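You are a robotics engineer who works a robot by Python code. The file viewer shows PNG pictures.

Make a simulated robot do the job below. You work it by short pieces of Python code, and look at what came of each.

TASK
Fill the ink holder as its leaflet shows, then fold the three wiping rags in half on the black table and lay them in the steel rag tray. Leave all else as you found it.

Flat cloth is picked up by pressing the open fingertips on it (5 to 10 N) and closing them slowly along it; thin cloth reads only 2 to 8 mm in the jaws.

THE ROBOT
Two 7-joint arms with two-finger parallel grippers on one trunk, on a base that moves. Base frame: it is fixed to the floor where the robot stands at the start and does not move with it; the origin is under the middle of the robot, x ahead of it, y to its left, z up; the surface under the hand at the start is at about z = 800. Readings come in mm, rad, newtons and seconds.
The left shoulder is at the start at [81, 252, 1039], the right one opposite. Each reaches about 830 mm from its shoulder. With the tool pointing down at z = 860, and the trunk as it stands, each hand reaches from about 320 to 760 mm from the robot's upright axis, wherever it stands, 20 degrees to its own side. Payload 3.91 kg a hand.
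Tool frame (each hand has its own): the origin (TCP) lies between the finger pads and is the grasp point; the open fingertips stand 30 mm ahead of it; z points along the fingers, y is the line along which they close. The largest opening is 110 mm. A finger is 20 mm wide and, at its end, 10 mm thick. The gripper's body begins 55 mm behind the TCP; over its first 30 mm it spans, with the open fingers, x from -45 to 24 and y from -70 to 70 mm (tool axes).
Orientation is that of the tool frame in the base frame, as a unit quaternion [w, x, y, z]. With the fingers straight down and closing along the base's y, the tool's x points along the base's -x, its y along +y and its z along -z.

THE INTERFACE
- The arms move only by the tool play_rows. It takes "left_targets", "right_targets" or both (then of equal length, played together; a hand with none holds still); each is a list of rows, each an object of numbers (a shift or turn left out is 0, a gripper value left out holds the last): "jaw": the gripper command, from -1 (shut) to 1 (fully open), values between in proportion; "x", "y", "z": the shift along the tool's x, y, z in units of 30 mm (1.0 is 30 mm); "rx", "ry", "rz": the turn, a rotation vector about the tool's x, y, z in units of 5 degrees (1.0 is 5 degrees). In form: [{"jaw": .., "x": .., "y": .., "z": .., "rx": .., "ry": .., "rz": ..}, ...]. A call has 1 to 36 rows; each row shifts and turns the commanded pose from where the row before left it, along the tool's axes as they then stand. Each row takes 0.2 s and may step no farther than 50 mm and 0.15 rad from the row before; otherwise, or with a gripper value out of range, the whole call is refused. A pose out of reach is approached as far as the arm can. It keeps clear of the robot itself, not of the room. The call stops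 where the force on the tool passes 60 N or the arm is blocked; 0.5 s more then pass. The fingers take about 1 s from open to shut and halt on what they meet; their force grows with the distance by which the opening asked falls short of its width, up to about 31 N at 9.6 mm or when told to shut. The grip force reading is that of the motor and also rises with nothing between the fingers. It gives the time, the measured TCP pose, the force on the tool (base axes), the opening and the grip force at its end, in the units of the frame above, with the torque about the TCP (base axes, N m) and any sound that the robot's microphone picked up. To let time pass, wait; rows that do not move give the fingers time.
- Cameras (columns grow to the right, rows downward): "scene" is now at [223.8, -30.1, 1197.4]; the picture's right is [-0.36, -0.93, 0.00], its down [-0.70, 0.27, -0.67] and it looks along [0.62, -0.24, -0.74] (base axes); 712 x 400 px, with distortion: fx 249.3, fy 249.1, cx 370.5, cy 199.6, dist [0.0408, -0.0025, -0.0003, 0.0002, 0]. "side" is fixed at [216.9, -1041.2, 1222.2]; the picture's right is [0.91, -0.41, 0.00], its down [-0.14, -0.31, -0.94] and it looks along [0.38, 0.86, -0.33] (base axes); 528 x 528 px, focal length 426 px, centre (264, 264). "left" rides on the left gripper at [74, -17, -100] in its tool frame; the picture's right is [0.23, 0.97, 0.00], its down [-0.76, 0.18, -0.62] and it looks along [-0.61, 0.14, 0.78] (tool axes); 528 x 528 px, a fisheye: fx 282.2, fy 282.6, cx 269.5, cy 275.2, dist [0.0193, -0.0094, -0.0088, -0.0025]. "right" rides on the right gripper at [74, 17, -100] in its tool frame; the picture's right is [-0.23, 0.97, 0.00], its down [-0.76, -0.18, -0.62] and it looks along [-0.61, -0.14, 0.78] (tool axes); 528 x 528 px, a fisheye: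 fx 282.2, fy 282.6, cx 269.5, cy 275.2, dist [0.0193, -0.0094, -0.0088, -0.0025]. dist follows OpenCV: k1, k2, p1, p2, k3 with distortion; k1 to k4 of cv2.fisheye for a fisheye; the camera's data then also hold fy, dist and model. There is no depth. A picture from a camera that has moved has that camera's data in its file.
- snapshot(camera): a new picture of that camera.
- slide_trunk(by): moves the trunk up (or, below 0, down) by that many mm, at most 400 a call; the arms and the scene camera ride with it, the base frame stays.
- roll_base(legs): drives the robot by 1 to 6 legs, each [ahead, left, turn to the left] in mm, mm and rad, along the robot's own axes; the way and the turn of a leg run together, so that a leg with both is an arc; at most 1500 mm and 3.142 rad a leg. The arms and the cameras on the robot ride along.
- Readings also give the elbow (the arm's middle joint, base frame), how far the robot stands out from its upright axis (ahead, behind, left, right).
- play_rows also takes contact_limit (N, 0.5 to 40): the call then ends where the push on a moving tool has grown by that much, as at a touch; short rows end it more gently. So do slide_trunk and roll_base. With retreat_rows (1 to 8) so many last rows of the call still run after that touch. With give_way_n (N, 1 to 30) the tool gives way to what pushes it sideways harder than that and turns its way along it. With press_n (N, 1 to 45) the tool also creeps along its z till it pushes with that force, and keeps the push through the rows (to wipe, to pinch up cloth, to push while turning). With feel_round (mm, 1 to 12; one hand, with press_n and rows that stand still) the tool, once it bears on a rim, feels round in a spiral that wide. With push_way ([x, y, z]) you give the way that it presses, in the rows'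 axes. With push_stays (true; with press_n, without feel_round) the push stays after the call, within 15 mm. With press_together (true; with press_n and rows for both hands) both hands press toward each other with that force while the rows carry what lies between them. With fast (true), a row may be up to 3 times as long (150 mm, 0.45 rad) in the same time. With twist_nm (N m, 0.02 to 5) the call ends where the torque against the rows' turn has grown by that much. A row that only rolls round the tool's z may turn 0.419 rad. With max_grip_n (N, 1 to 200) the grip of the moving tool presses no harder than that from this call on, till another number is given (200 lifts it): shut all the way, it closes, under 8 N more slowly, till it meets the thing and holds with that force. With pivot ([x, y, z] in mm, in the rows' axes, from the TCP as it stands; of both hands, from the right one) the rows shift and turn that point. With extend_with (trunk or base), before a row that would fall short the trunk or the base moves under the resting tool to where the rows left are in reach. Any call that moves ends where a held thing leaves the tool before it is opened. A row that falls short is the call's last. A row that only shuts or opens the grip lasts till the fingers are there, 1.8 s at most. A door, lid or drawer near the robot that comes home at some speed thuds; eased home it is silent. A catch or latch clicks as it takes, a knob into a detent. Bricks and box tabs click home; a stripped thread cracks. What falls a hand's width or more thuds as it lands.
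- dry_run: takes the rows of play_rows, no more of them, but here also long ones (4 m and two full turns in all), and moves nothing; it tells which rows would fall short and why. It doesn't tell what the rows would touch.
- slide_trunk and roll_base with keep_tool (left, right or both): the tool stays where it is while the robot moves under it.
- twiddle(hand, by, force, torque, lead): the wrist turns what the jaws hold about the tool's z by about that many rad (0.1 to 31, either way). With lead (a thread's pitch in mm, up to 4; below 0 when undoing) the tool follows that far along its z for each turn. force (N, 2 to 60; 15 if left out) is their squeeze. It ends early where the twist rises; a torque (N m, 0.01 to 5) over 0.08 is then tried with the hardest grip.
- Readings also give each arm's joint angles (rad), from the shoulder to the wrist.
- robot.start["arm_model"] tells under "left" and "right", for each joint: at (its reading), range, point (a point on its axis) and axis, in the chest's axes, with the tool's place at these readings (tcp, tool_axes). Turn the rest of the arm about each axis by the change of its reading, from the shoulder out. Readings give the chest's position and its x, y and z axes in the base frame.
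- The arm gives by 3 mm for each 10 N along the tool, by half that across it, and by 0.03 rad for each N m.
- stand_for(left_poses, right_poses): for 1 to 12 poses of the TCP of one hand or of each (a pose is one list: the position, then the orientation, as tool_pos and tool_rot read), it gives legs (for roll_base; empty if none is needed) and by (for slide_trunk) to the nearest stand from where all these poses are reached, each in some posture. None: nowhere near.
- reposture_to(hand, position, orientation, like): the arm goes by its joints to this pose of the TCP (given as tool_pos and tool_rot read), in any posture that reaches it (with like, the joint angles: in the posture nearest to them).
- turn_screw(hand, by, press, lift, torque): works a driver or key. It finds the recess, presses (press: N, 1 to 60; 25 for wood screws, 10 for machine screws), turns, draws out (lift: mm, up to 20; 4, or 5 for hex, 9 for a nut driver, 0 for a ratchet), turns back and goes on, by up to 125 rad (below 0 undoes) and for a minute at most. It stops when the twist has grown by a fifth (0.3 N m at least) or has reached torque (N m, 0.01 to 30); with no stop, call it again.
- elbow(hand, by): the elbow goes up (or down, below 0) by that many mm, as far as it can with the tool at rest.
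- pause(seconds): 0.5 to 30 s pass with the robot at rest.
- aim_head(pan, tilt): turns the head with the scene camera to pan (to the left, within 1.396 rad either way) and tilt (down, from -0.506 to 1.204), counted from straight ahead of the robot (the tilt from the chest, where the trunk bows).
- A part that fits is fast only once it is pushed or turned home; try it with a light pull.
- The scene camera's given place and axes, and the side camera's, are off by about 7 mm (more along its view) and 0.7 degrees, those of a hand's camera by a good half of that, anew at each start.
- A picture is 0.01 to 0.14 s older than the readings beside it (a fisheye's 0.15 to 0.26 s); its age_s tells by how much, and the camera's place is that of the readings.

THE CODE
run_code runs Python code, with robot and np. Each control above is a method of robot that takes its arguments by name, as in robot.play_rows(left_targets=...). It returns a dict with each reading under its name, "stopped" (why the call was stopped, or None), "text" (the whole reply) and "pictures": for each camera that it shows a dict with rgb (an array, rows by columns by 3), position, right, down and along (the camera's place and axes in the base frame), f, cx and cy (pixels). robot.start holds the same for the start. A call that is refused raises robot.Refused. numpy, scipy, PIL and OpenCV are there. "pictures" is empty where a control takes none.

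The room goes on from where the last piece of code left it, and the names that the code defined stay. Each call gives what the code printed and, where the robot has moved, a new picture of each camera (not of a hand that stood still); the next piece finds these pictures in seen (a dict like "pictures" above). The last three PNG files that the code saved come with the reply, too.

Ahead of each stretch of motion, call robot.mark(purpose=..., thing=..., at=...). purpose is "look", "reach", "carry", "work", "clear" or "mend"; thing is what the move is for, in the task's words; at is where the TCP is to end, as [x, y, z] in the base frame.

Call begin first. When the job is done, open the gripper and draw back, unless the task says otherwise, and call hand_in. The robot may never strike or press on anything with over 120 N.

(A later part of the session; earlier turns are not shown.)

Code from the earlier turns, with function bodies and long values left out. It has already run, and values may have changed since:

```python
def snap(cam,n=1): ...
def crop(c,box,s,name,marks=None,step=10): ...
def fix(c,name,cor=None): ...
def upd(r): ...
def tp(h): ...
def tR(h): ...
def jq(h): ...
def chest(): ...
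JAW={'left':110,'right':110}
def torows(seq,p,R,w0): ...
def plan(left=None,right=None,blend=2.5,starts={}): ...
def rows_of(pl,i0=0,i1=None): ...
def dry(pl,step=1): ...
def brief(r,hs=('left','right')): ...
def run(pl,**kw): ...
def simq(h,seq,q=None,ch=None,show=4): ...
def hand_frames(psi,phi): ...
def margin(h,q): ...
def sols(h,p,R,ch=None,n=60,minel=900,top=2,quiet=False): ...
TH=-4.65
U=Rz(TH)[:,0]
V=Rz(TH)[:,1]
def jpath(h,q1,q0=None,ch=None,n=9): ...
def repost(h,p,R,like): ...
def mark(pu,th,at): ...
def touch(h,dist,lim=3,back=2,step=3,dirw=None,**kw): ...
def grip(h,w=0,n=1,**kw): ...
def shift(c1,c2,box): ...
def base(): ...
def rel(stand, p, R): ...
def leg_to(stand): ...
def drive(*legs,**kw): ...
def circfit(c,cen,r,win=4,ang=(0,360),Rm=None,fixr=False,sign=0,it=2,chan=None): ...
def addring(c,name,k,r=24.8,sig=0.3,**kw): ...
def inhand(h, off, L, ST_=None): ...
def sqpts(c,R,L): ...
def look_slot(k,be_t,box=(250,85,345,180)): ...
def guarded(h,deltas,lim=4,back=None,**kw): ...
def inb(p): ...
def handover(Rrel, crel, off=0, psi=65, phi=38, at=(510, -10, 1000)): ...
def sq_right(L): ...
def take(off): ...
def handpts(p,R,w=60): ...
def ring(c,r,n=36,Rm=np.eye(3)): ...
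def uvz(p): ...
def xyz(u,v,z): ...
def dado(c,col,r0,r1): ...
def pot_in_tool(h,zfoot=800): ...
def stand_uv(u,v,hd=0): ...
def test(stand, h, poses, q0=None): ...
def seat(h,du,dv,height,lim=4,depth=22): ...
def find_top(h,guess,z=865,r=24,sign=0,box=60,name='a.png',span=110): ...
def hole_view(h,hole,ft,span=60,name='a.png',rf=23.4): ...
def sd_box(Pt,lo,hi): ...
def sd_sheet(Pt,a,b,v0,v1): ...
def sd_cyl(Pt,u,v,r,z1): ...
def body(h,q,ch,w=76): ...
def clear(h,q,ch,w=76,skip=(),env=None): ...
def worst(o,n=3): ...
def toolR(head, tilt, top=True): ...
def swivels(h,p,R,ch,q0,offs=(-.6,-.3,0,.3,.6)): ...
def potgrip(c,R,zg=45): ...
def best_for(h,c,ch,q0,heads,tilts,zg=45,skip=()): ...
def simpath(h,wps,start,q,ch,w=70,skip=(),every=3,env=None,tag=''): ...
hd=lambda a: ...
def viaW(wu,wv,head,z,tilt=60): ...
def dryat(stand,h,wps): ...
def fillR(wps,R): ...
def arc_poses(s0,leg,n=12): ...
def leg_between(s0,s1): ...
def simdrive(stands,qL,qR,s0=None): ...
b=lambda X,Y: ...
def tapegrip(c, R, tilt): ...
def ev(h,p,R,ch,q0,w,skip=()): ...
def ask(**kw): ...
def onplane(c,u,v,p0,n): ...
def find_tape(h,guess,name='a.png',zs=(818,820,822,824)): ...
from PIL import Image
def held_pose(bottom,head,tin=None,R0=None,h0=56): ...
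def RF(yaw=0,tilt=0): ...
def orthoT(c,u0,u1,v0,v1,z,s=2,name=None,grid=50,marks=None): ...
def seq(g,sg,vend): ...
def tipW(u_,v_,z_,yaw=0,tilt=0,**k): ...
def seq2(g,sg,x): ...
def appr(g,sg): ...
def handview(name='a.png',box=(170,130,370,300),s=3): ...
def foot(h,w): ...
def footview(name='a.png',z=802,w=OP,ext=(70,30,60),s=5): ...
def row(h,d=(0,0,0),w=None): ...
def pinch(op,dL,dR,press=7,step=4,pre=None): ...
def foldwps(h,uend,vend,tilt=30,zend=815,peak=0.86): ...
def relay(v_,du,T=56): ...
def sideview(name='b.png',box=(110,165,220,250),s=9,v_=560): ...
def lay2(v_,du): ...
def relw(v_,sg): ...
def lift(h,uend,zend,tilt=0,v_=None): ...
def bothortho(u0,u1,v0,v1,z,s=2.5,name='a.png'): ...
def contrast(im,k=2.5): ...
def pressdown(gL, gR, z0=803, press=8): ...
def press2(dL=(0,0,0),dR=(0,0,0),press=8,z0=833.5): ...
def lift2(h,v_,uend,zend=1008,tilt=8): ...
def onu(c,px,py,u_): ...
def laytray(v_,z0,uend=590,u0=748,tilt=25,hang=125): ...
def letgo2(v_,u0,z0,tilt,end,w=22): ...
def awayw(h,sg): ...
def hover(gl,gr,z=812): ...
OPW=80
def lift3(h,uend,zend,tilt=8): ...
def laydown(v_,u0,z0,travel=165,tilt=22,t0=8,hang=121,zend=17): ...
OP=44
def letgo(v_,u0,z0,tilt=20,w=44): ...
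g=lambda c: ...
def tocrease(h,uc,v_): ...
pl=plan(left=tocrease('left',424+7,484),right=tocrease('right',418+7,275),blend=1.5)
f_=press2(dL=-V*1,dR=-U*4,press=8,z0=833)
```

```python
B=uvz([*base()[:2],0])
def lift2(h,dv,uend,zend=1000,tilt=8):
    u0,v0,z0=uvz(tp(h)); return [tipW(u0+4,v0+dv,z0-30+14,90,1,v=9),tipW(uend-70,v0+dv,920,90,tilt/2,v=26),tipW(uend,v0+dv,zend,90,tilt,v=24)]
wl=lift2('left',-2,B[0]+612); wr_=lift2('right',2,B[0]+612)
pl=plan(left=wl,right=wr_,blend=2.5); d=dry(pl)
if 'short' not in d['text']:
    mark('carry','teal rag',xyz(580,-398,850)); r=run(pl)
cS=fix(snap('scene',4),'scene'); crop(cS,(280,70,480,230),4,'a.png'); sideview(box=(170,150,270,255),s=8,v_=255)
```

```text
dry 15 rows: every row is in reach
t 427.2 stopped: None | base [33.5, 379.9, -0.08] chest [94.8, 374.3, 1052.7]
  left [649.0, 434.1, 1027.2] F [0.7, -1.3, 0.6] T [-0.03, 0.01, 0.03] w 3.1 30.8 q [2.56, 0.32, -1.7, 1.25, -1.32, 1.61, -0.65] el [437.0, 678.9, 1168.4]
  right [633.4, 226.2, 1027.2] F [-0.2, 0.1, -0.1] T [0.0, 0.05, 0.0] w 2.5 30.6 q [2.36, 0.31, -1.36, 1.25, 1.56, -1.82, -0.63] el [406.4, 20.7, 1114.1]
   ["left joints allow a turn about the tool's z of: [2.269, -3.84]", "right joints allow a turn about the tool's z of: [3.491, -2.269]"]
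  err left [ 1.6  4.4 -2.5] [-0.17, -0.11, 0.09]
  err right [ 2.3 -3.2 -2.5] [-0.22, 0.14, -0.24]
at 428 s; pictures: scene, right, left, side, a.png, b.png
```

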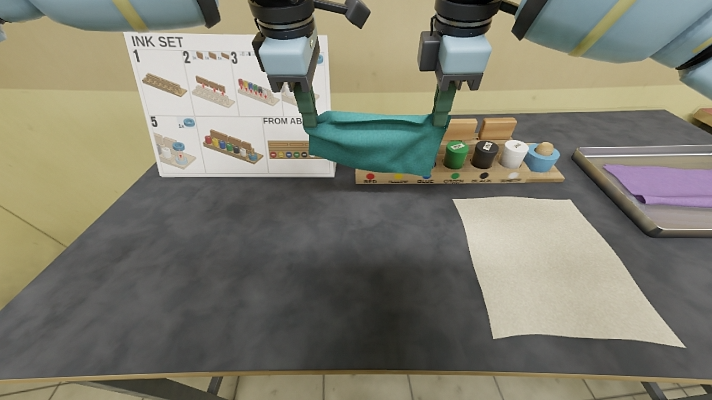

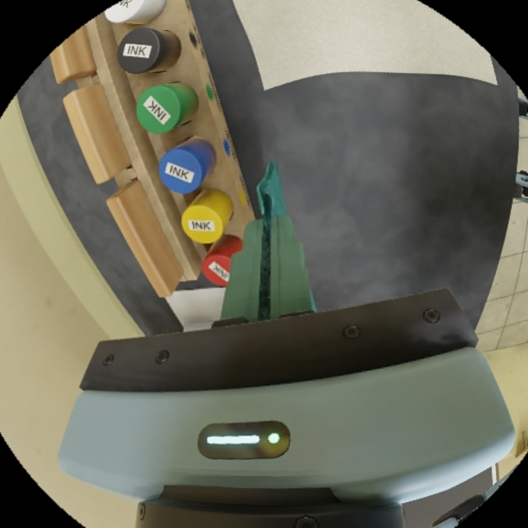

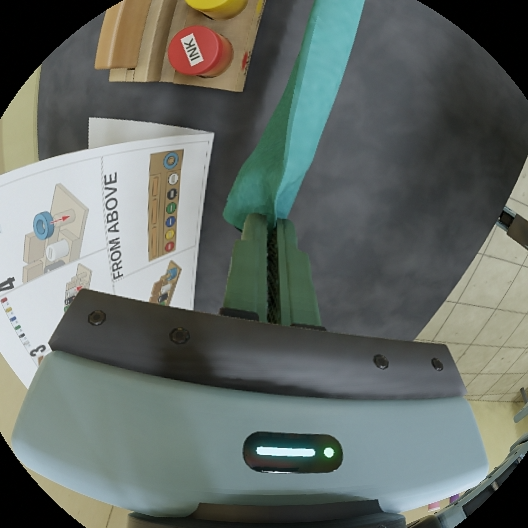

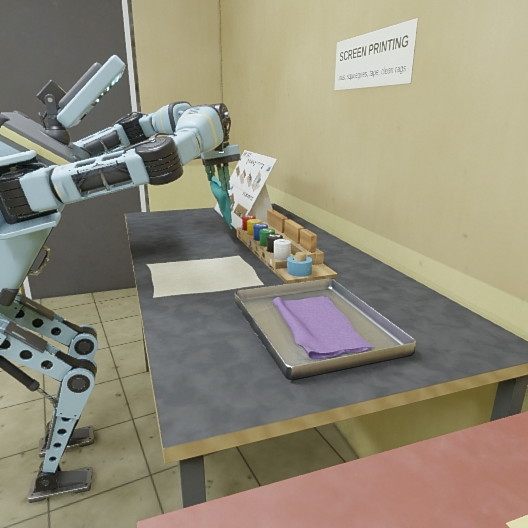

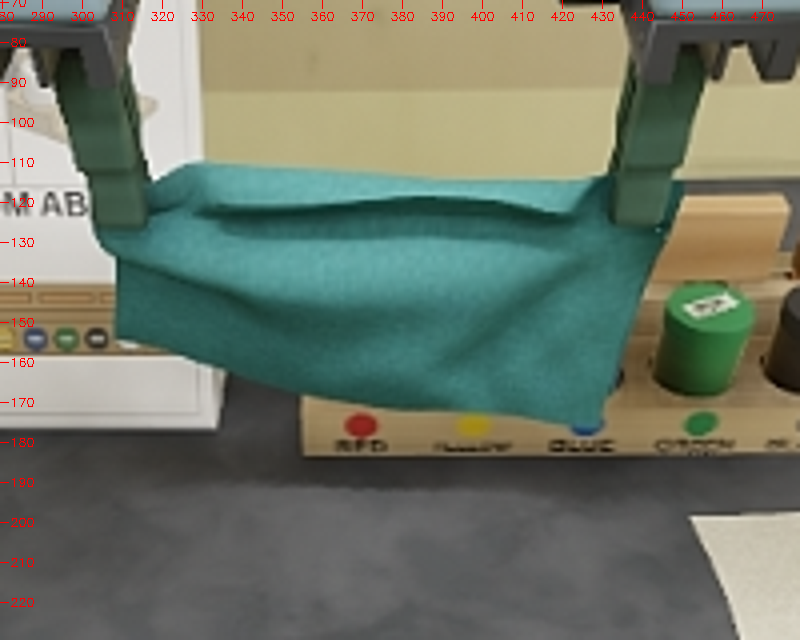

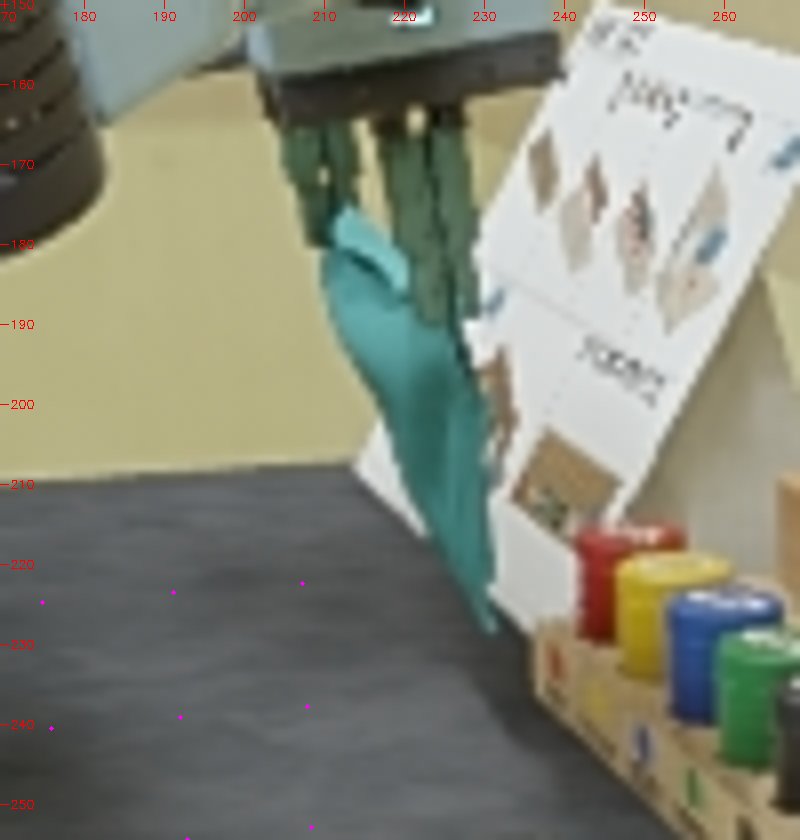

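```python
STR=stand_uv(100,-300,0)
r=drive(leg_to(STR))
print(uvz([*base()[:2],0]),base()[2]-TH,uvz(tp('left')),uvz(tp('right')))
cS=fix(snap('scene',4),'scene'); orthoT(cS,500,800,-480,-110,808,2.2,'a.png')
```

```text
t 434.2 stopped: None | base [69.8, -309.9, -0.077] chest [133.7, -312.4, 1053.5]
  left [689.5, -255.7, 1026.9] F [0.0, -0.8, 0.1] T [-0.03, 0.0, -0.02] w 3.1 30.9 q [2.56, 0.32, -1.7, 1.25, -1.32, 1.61, -0.65] el [476.2, -11.2, 1168.5]
  right [672.1, -462.2, 1027.6] F [-0.1, -0.4, -0.7] T [0.02, 0.08, -0.02] w 2.5 31.1 q [2.36, 0.31, -1.36, 1.25, 1.56, -1.82, -0.62] el [440.9, -664.7, 1117.4]
stands out [660.0, 315.0, 401.0, 401.0]
[  94.7 -303.2    0. ] 0.2382249774926617 [ 708.  -199.  1026.9] [ 707.4 -406.2 1027.6]
at 434 s; pictures: scene, right, left, side, a.png
```

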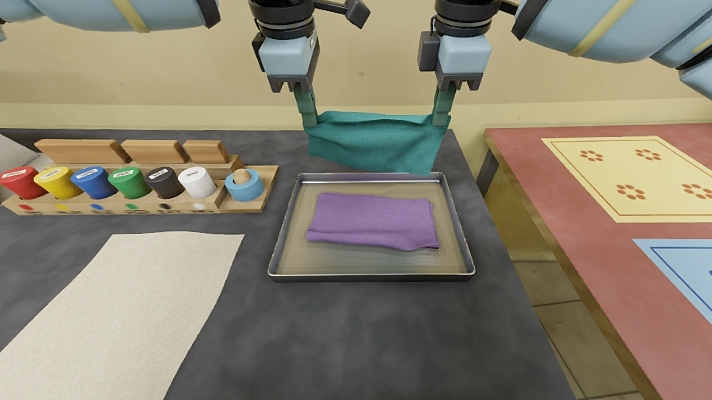

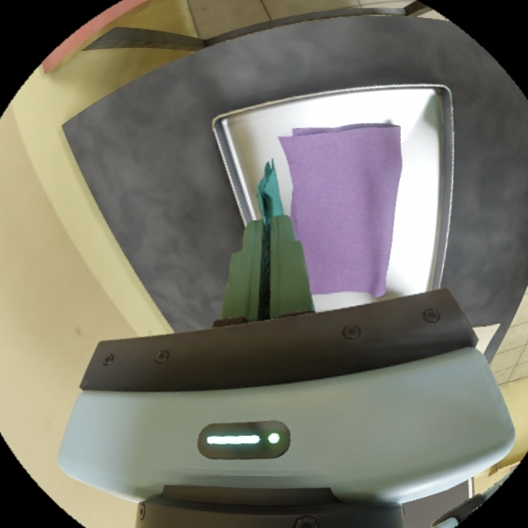

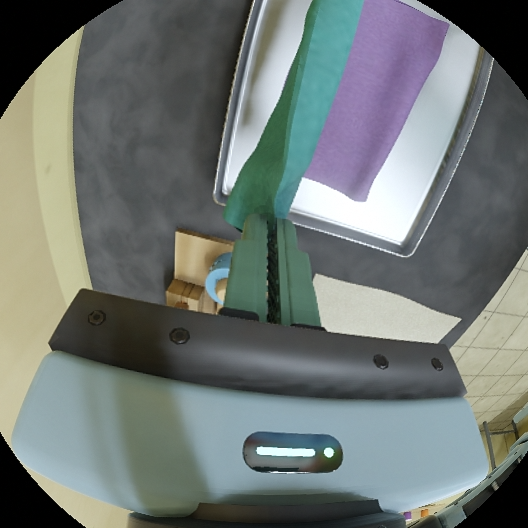

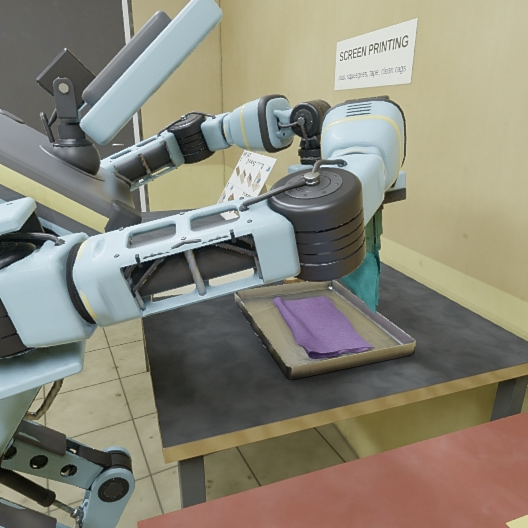

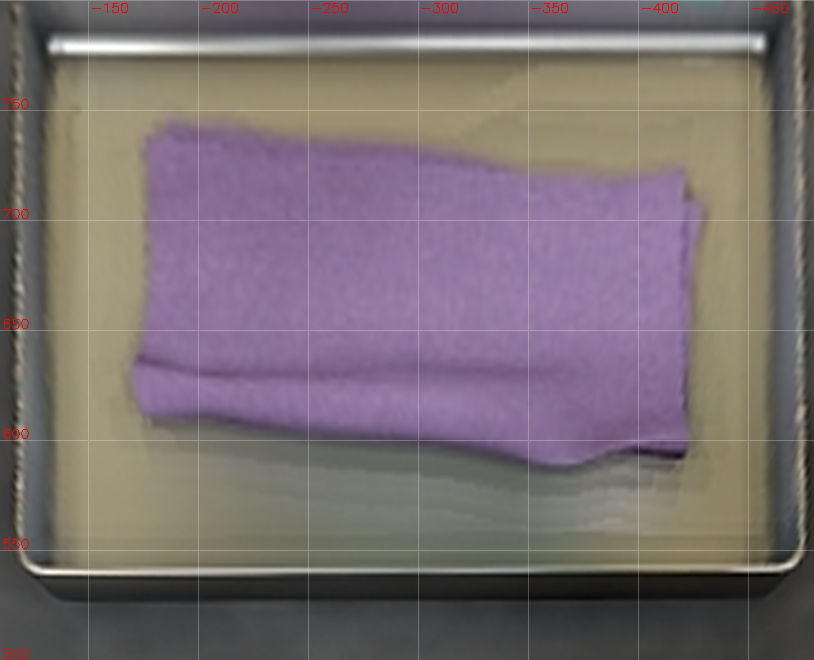

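```python
def laytop(v_,z0,ut=719,uend=586,tilt=22,hang=122):
    P=[(ut+9,z0+hang+24,8,18),(ut,z0+hang+2,9,13),(ut-37,z0+hang-22,12,15),(ut-85,z0+59,17,18),(uend,z0+18,tilt,14)]
    return [tipW(u_,v_,z_,90,t_,v=s_) for u_,z_,t_,s_ in P]
wl=laytop(-194,808); wr_=laytop(-401,808)
for h,w_ in(('left',wl),('right',wr_)): simpath(h,w_,(tp(h),tR(h),0),jq(h),chest(),w=3,skip=(('table','finger'),),tag=h)
pl=plan(left=wl,right=wr_,blend=2); d=dry(pl)
if 'short' not in d['text']:
    mark('carry','teal rag',wr_[-1]['p']); r=run(pl)
bothortho(540,790,-460,-130,809,2,'a.png')
```

```text
left 19 err 0.2 margins [0.41, 0.72, 0.65, 0.37, 0.99, 0.41, 2.34] q [2.43, 0.55, -1.91, 2.15, -1.87, 1.29, 0.09] el [ 466.  100. 1115.] [('table/body', 82), ('table/wrist', 121), ('table/cam', 136), ('peg/finger', 162), ('peg/body', 168)]
right 19 err 0.3 margins [0.61, 0.71, 1.02, 0.38, 1.31, 0.2, 2.36] q [2.09, 0.57, -1.54, 2.14, 1.14, -1.59, -0.02] el [ 471. -708. 1024.] [('table/body', 82), ('table/wrist', 121), ('table/cam', 123), ('table/fore', 149), ('table/upper', 180)]
dry 18 rows: every row is in reach
t 438.5 stopped: None | base [69.9, -310.1, -0.077] chest [133.8, -314.8, 1054.3]
  left [555.2, -239.8, 854.2] F [-0.2, 0.4, -0.8] T [-0.04, 0.02, -0.02] w 3.1 31.4 q [2.42, 0.55, -1.9, 2.15, -1.87, 1.3, 0.09] el [472.0, 62.6, 1112.8]
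  right [539.2, -446.9, 853.1] F [-0.1, 0.1, 0.3] T [-0.01, 0.05, 0.01] w 2.5 31.0 q [2.08, 0.58, -1.54, 2.14, 1.13, -1.59, -0.02] el [406.9, -747.0, 1023.8]
   ["left joints allow a turn about the tool's z of: [3.142, -3.316]", "right joints allow a turn about the tool's z of: [3.316, -3.142]"]
  err left [-1.9  0.2  0.4] [-0.02, 0.05, 0.1]
  err right [-1.2 -0.6 -0.7] [0.45, -0.13, 0.2]
at 438 s; pictures: scene, right, left, side, a.png
```

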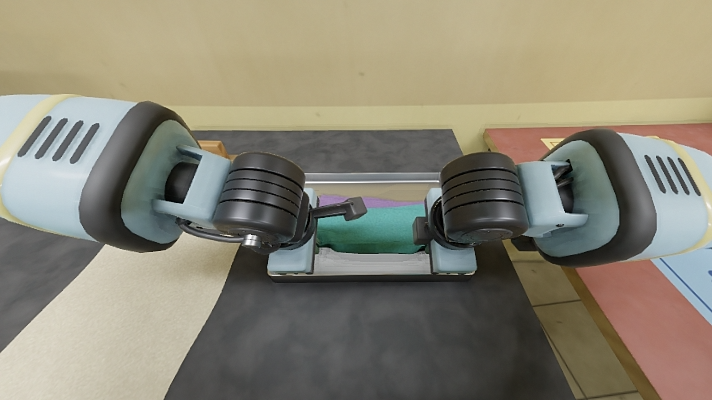

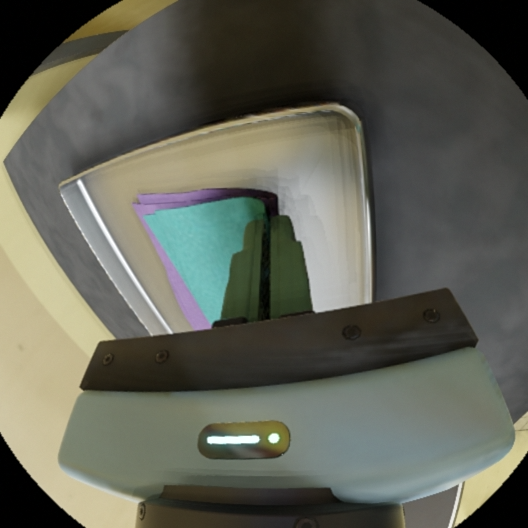

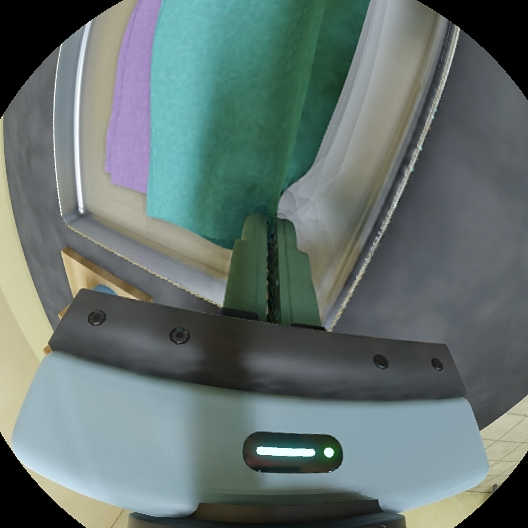

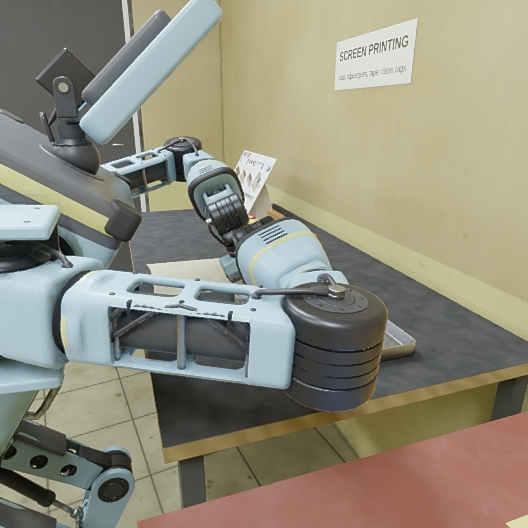

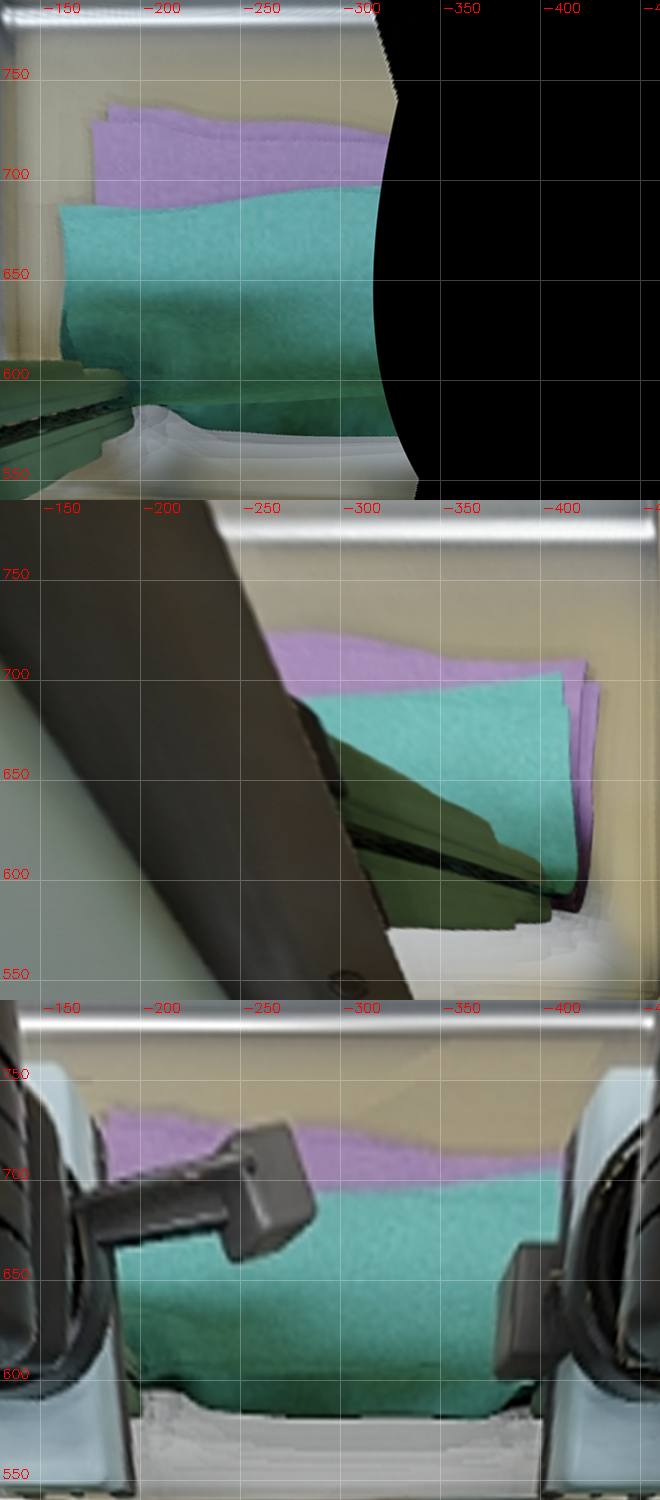

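```python
B=uvz([*base()[:2],0])
def letgo3(h,sg,tilt=22,w=OPW):
    R=tR(h); u0,v0,z0=uvz(tp(h)+R[:,2]*30)
    return [tipW(u0-3,v0,z0+5,90,tilt-3,w=16,v=6),tipW(u0-10,v0,z0+20,90,tilt*.6,w=38,v=8),tipW(u0-8,v0+sg*6,z0+40,90,4,w=50,v=14),tipW(B[0]+500,B[1]+sg*122,890,90,0,w=w,v=16)]
wl=letgo3('left',1); wr_=letgo3('right',-1)
pl=plan(left=wl,right=wr_,blend=1.5); d=dry(pl)
if 'short' not in d['text']:
    mark('clear','teal rag',wr_[-1]['p']); r=run(pl)
bothortho(530,780,-460,-130,809,2,'a.png')
```

```text
dry 9 rows: every row is in reach
t 440.6 stopped: None | base [69.9, -310.1, -0.077] chest [134.5, -314.4, 1053.5]
  left [579.2, -229.3, 920.2] F [0.0, -0.2, -0.4] T [-0.01, 0.02, 0.0] w 79.9 0.0 q [2.48, 0.54, -1.78, 1.8, -1.31, 1.48, -0.35] el [466.1, 58.9, 1132.1]
  right [561.2, -472.1, 920.8] F [0.6, 0.9, -0.8] T [0.04, -0.04, -0.02] w 80.2 0.0 q [2.16, 0.55, -1.38, 1.8, 1.63, -1.77, -0.31] el [418.6, -738.7, 1050.1]
   ["left joints allow a turn about the tool's z of: [2.618, -3.665]", "right joints allow a turn about the tool's z of: [3.316, -2.618]"]
  err left [ 1.1 -0.3  0.2] [0.08, 0.08, 0.19]
  err right [2.8 0.1 0.8] [-0.16, 0.17, -0.05]
at 441 s; pictures: scene, right, left, side, a.png
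```

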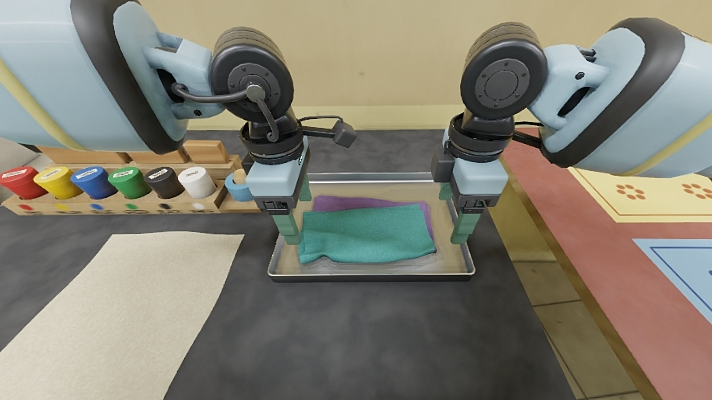

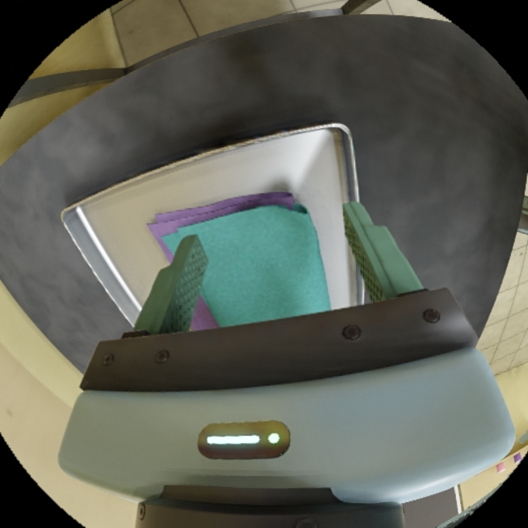

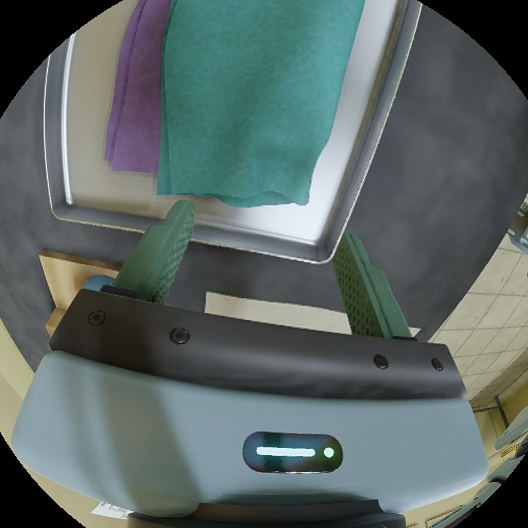

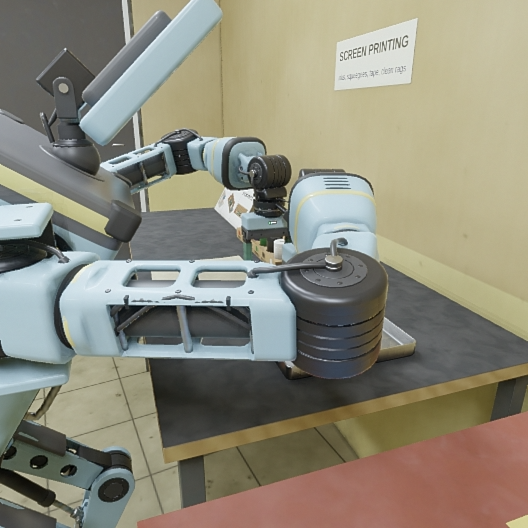

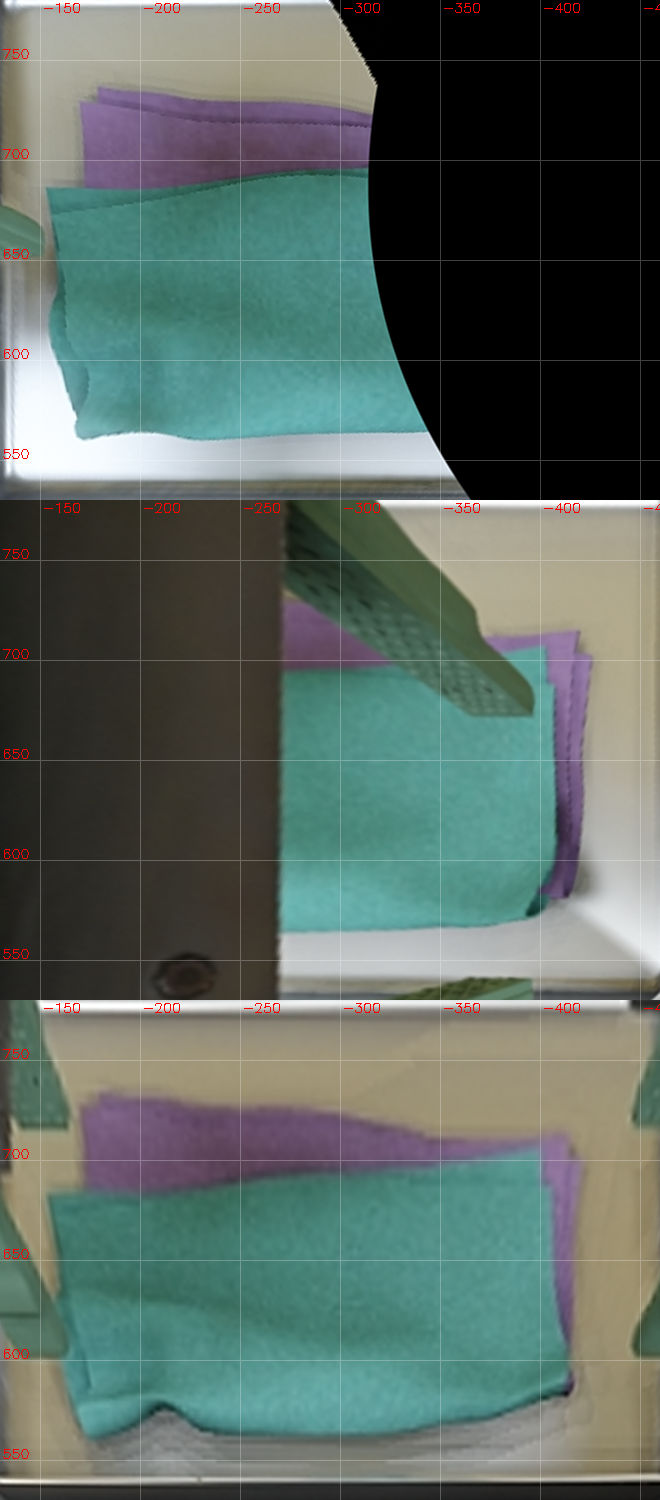

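```python
SC=stand_uv(0,84,0); legs=simdrive([SC],jq('left'),jq('right'))
mark('reach','cream rag',xyz(489,-25,832))
r=drive(leg_to(SC))
print(uvz([*base()[:2],0]),base()[2]-TH,uvz(tp('left')),uvz(tp('right')))
cS=fix(snap('scene',4),'scene'); orthoT(cS,320,680,-90,260,801,2.5,'a.png')
ims=[orthoT(fix(snap('left',4),'left'),330,660,150,250,801,2.5,None,20),orthoT(fix(snap('right',4),'right'),330,660,-90,10,801,2.5,None,20)]
Image.fromarray(np.hstack(ims)).save('b.png')
```

```text
leg [-94.  387.6  -0. ] body-table 177 legs-frame 601 [('table/lfinger', 81), ('table/rfinger', 83), ('block/lfinger', 98), ('pots/lfinger', 100)]
t 444.8 stopped: None | base [11.4, 87.8, -0.091] chest [74.3, 84.7, 1052.4]
  left [520.6, 164.6, 920.2] F [-0.5, -0.7, 0.6] T [0.02, 0.0, 0.01] w 79.9 0.0 q [2.48, 0.54, -1.78, 1.79, -1.31, 1.48, -0.35] el [409.7, 453.0, 1133.0]
  right [497.6, -77.0, 921.1] F [0.3, -0.2, -1.0] T [0.0, -0.01, -0.03] w 80.2 0.1 q [2.16, 0.55, -1.38, 1.8, 1.63, -1.77, -0.31] el [353.8, -341.8, 1052.2]
stands out [557.0, 315.0, 465.0, 467.0]
[ 4.2 88.4  0. ] -0.563915935690491 [505.5 206.3 920.2] [502.2 -36.4 921.1]
at 445 s; pictures: scene, right, left, side, a.png, b.png
```

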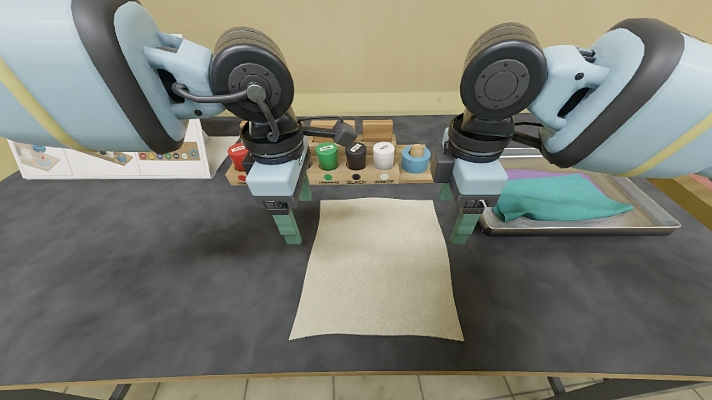

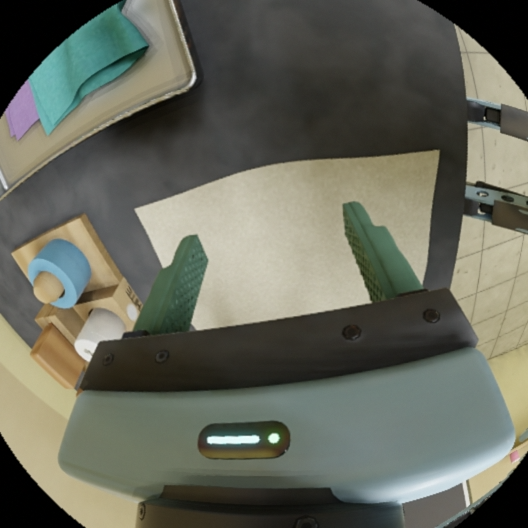

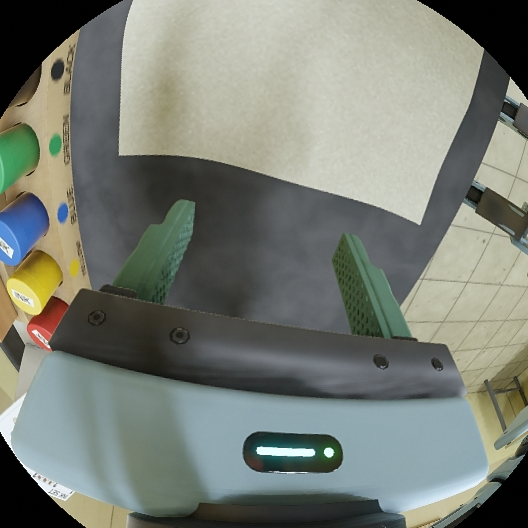

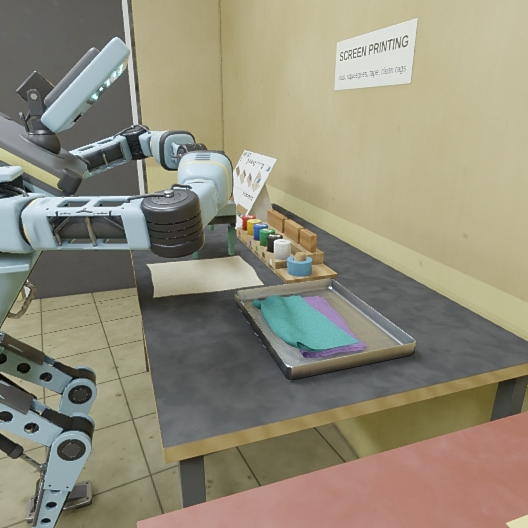

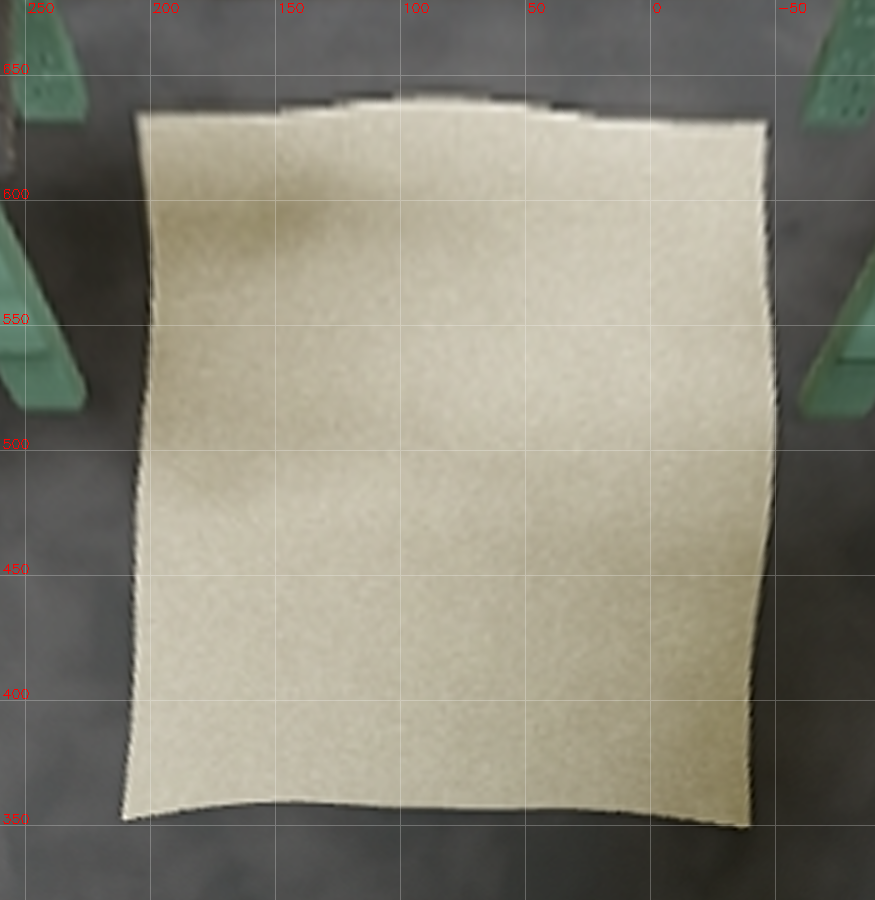

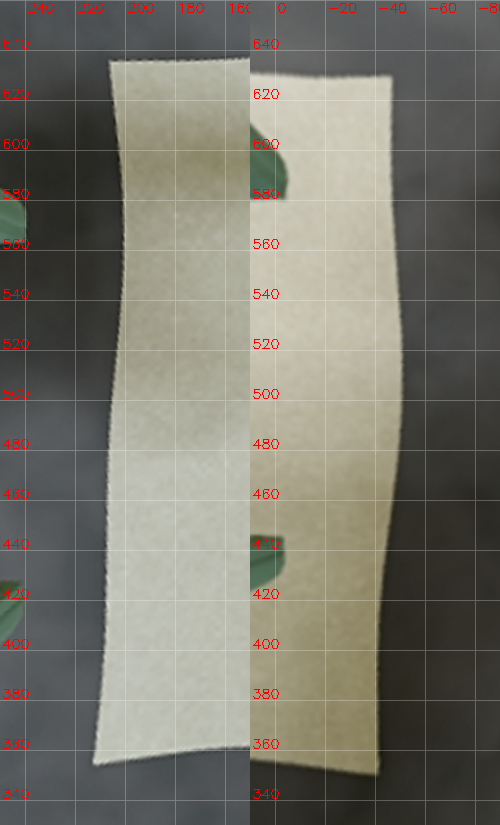

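```python
gl=(492,186); gr=(487,-28)
mark('reach','cream rag',xyz(*gr,832)); hover(gl,gr)
mark('work','cream rag',xyz(*gr,832))
f_=press2(dL=(xyz(*gl,0)-tp('left'))*[1,1,0],dR=(xyz(*gr,0)-tp('right'))*[1,1,0],press=8,z0=832)
if f_>4.5: r=pinch(OPW,U*0,U*0,press=8,step=5.3,pre=([{}],[{}]))
handview(box=(130,110,430,330),s=2.1)
bothortho(360,640,-70,230,801,1.8,'b.png')
```

```text
t 446.6 stopped: None | base [11.4, 88.0, -0.091] chest [74.3, 84.6, 1052.4]
  left [505.3, 144.4, 843.6] F [-1.2, 0.5, 0.7] T [-0.01, 0.01, -0.02] w 79.9 0.0 q [2.35, 0.49, -1.84, 1.84, -1.45, 1.36, -0.24] el [428.6, 437.0, 1095.9]
  right [483.2, -66.5, 840.1] F [0.6, -1.5, 0.4] T [0.0, 0.0, 0.0] w 80.2 0.1 q [2.02, 0.56, -1.44, 1.87, 1.48, -1.66, -0.27] el [347.6, -345.7, 1006.0]
   ["left joints allow a turn about the tool's z of: [2.618, -3.316]", "right joints allow a turn about the tool's z of: [3.316, -2.618]"]
  err left [-0.2 -1.1  1.6] [0.16, -0.01, 0.19]
  err right [ 0.1  0.9 -1.9] [0.25, 0.23, -0.13]
t 448.4 stopped: None | base [11.4, 88.0, -0.091] chest [71.8, 84.1, 1053.0]
  left [504.7, 145.2, 831.4] F [-0.2, 1.1, 7.6] T [0.0, 0.03, -0.02] w 79.9 0.0 q [2.33, 0.49, -1.85, 1.84, -1.47, 1.35, -0.24] el [427.9, 435.5, 1088.9]
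  right [483.0, -67.5, 832.1] F [1.1, -0.1, 9.0] T [-0.07, 0.07, 0.02] w 80.2 0.2 q [2.0, 0.56, -1.45, 1.87, 1.46, -1.64, -0.28] el [347.2, -344.3, 1001.3]
   ["left joints allow a turn about the tool's z of: [2.618, -3.491]", "right joints allow a turn about the tool's z of: [3.316, -2.618]"]
[491.3 185.6 831.4] [486.9 -28.1 832.1]
t 454.9 stopped: stopped in row 15 (right hand): the held thing left the tool; the commanded pose is now the measured one | base [11.4, 87.9, -0.091] chest [72.2, 84.1, 1052.9]
  left [504.3, 145.8, 832.5] F [-2.6, 0.2, 2.7] T [-0.01, 0.06, 0.02] w 6.6 1.6 q [2.33, 0.49, -1.84, 1.84, -1.47, 1.35, -0.24] el [425.2, 437.0, 1085.4]
  right [482.8, -68.1, 830.9] F [-0.5, 0.8, 3.5] T [-0.02, 0.01, 0.03] w 6.1 0.2 q [2.0, 0.56, -1.45, 1.88, 1.46, -1.64, -0.28] el [346.5, -345.8, 1000.2]
   ["left joints allow a turn about the tool's z of: [2.618, -3.491]", "right joints allow a turn about the tool's z of: [3.316, -2.618]", 'stopped in row 15 (right hand): the held thing left the tool; the commanded pose is now the measured one']
[490.8 186.2 832.5] [486.7 -28.7 830.9]
at 455 s; pictures: scene, right, left, side, a.png, b.png
```

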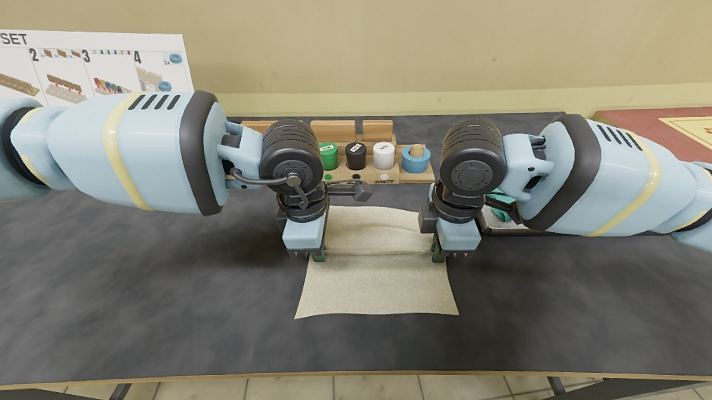

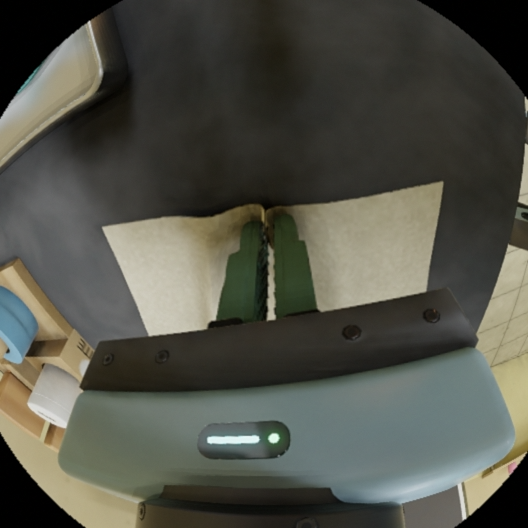

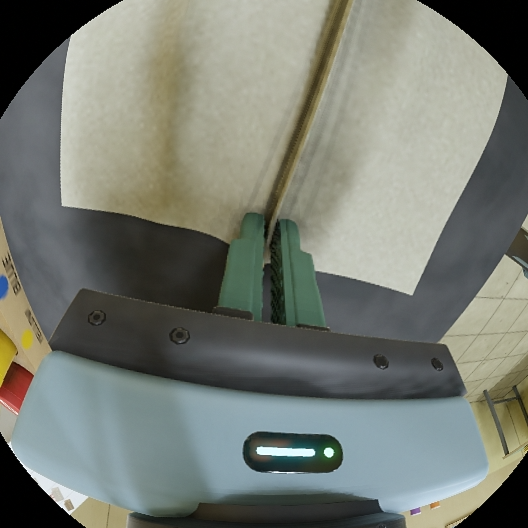

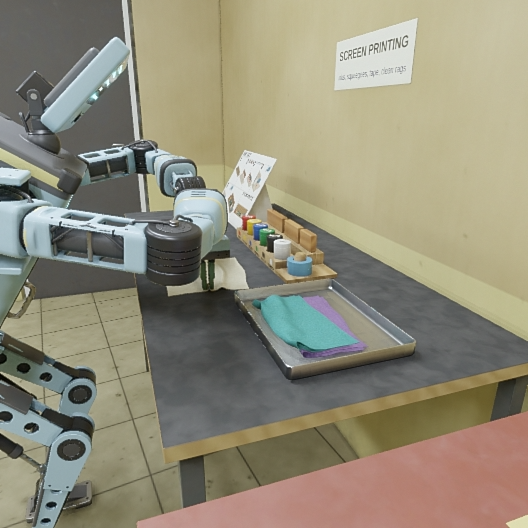

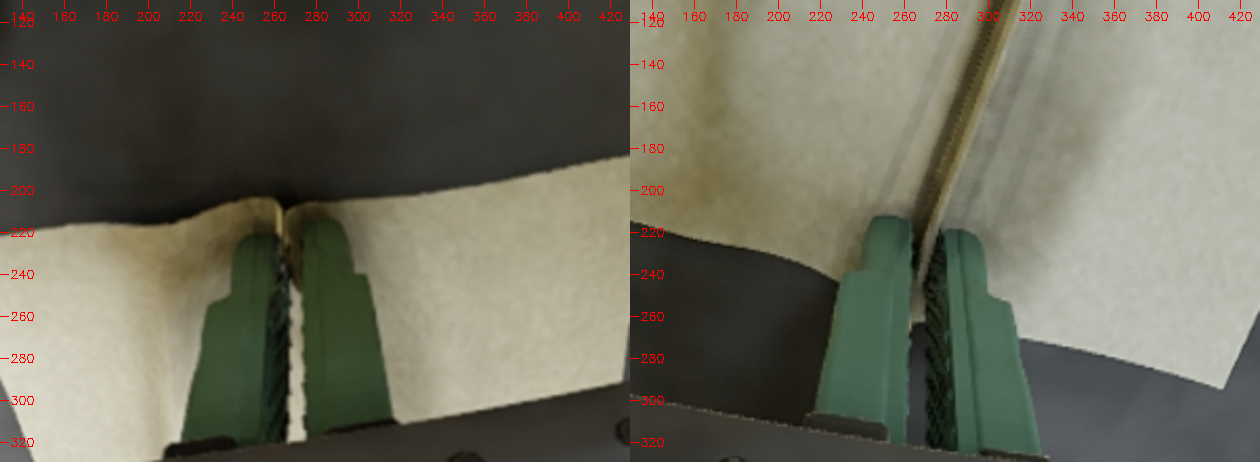

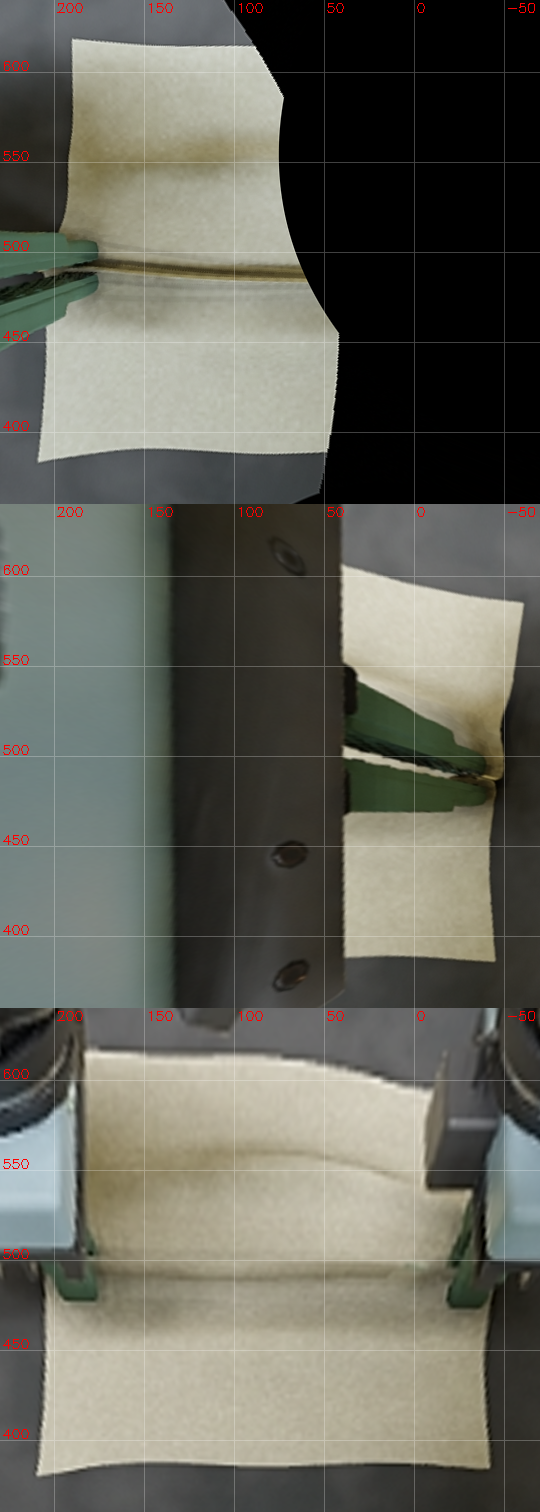

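```python
r=upd(robot.play_rows(left_targets=[dict(jaw=-1),{}],right_targets=[dict(jaw=-1),{}])); JAW['left']=JAW['right']=0; brief(r)
if min(r['left_gripper_width'],r['right_gripper_width'])>1.3:
    wl=lift3('left',604,956); wr_=lift3('right',602,956)
    pl=plan(left=wl,right=wr_,blend=2.5); d=dry(pl)
    if 'short' not in d['text']:
        mark('work','cream rag',wr_[-1]['p']); r=run(pl)
sideview(box=(190,190,300,300),s=8,v_=-45)
cS=fix(snap('scene',4),'scene'); crop(cS,(280,110,480,270),4.5,'a.png')
```

```text
t 455.6 stopped: None | base [11.4, 88.0, -0.091] chest [72.3, 84.1, 1052.9]
  left [504.6, 145.6, 832.5] F [-0.4, -0.8, 2.5] T [-0.02, 0.04, 0.03] w 2.4 31.0 q [2.33, 0.49, -1.84, 1.84, -1.47, 1.35, -0.24] el [429.5, 435.4, 1086.9]
  right [482.5, -67.9, 830.9] F [-0.3, 0.4, 1.9] T [0.02, 0.0, 0.03] w 3.5 30.5 q [2.0, 0.56, -1.45, 1.88, 1.46, -1.64, -0.27] el [346.5, -345.8, 1000.2]
   ["left joints allow a turn about the tool's z of: [2.618, -3.491]", "right joints allow a turn about the tool's z of: [3.316, -2.618]"]
dry 13 rows: every row is in reach
t 458.7 stopped: None | base [11.4, 88.0, -0.091] chest [73.7, 84.9, 1054.1]
  left [613.9, 135.1, 984.0] F [-0.4, -0.1, 0.6] T [-0.04, 0.04, -0.01] w 2.4 30.5 q [2.5, 0.36, -1.71, 1.39, -1.36, 1.54, -0.56] el [423.5, 397.2, 1146.6]
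  right [595.9, -76.7, 985.9] F [0.8, 1.0, 0.5] T [0.0, 0.04, 0.01] w 3.5 31.3 q [2.26, 0.39, -1.34, 1.41, 1.51, -1.79, -0.56] el [373.9, -295.8, 1083.1]
   ["left joints allow a turn about the tool's z of: [2.443, -3.84]", "right joints allow a turn about the tool's z of: [3.491, -2.443]"]
  err left [ 1.  -1.7 -1.7] [-0.07, 0.13, -0.07]
  err right [2.4 0.2 0.2] [0.02, 0.05, -0.22]
at 459 s; pictures: scene, right, left, side, b.png, a.png
```

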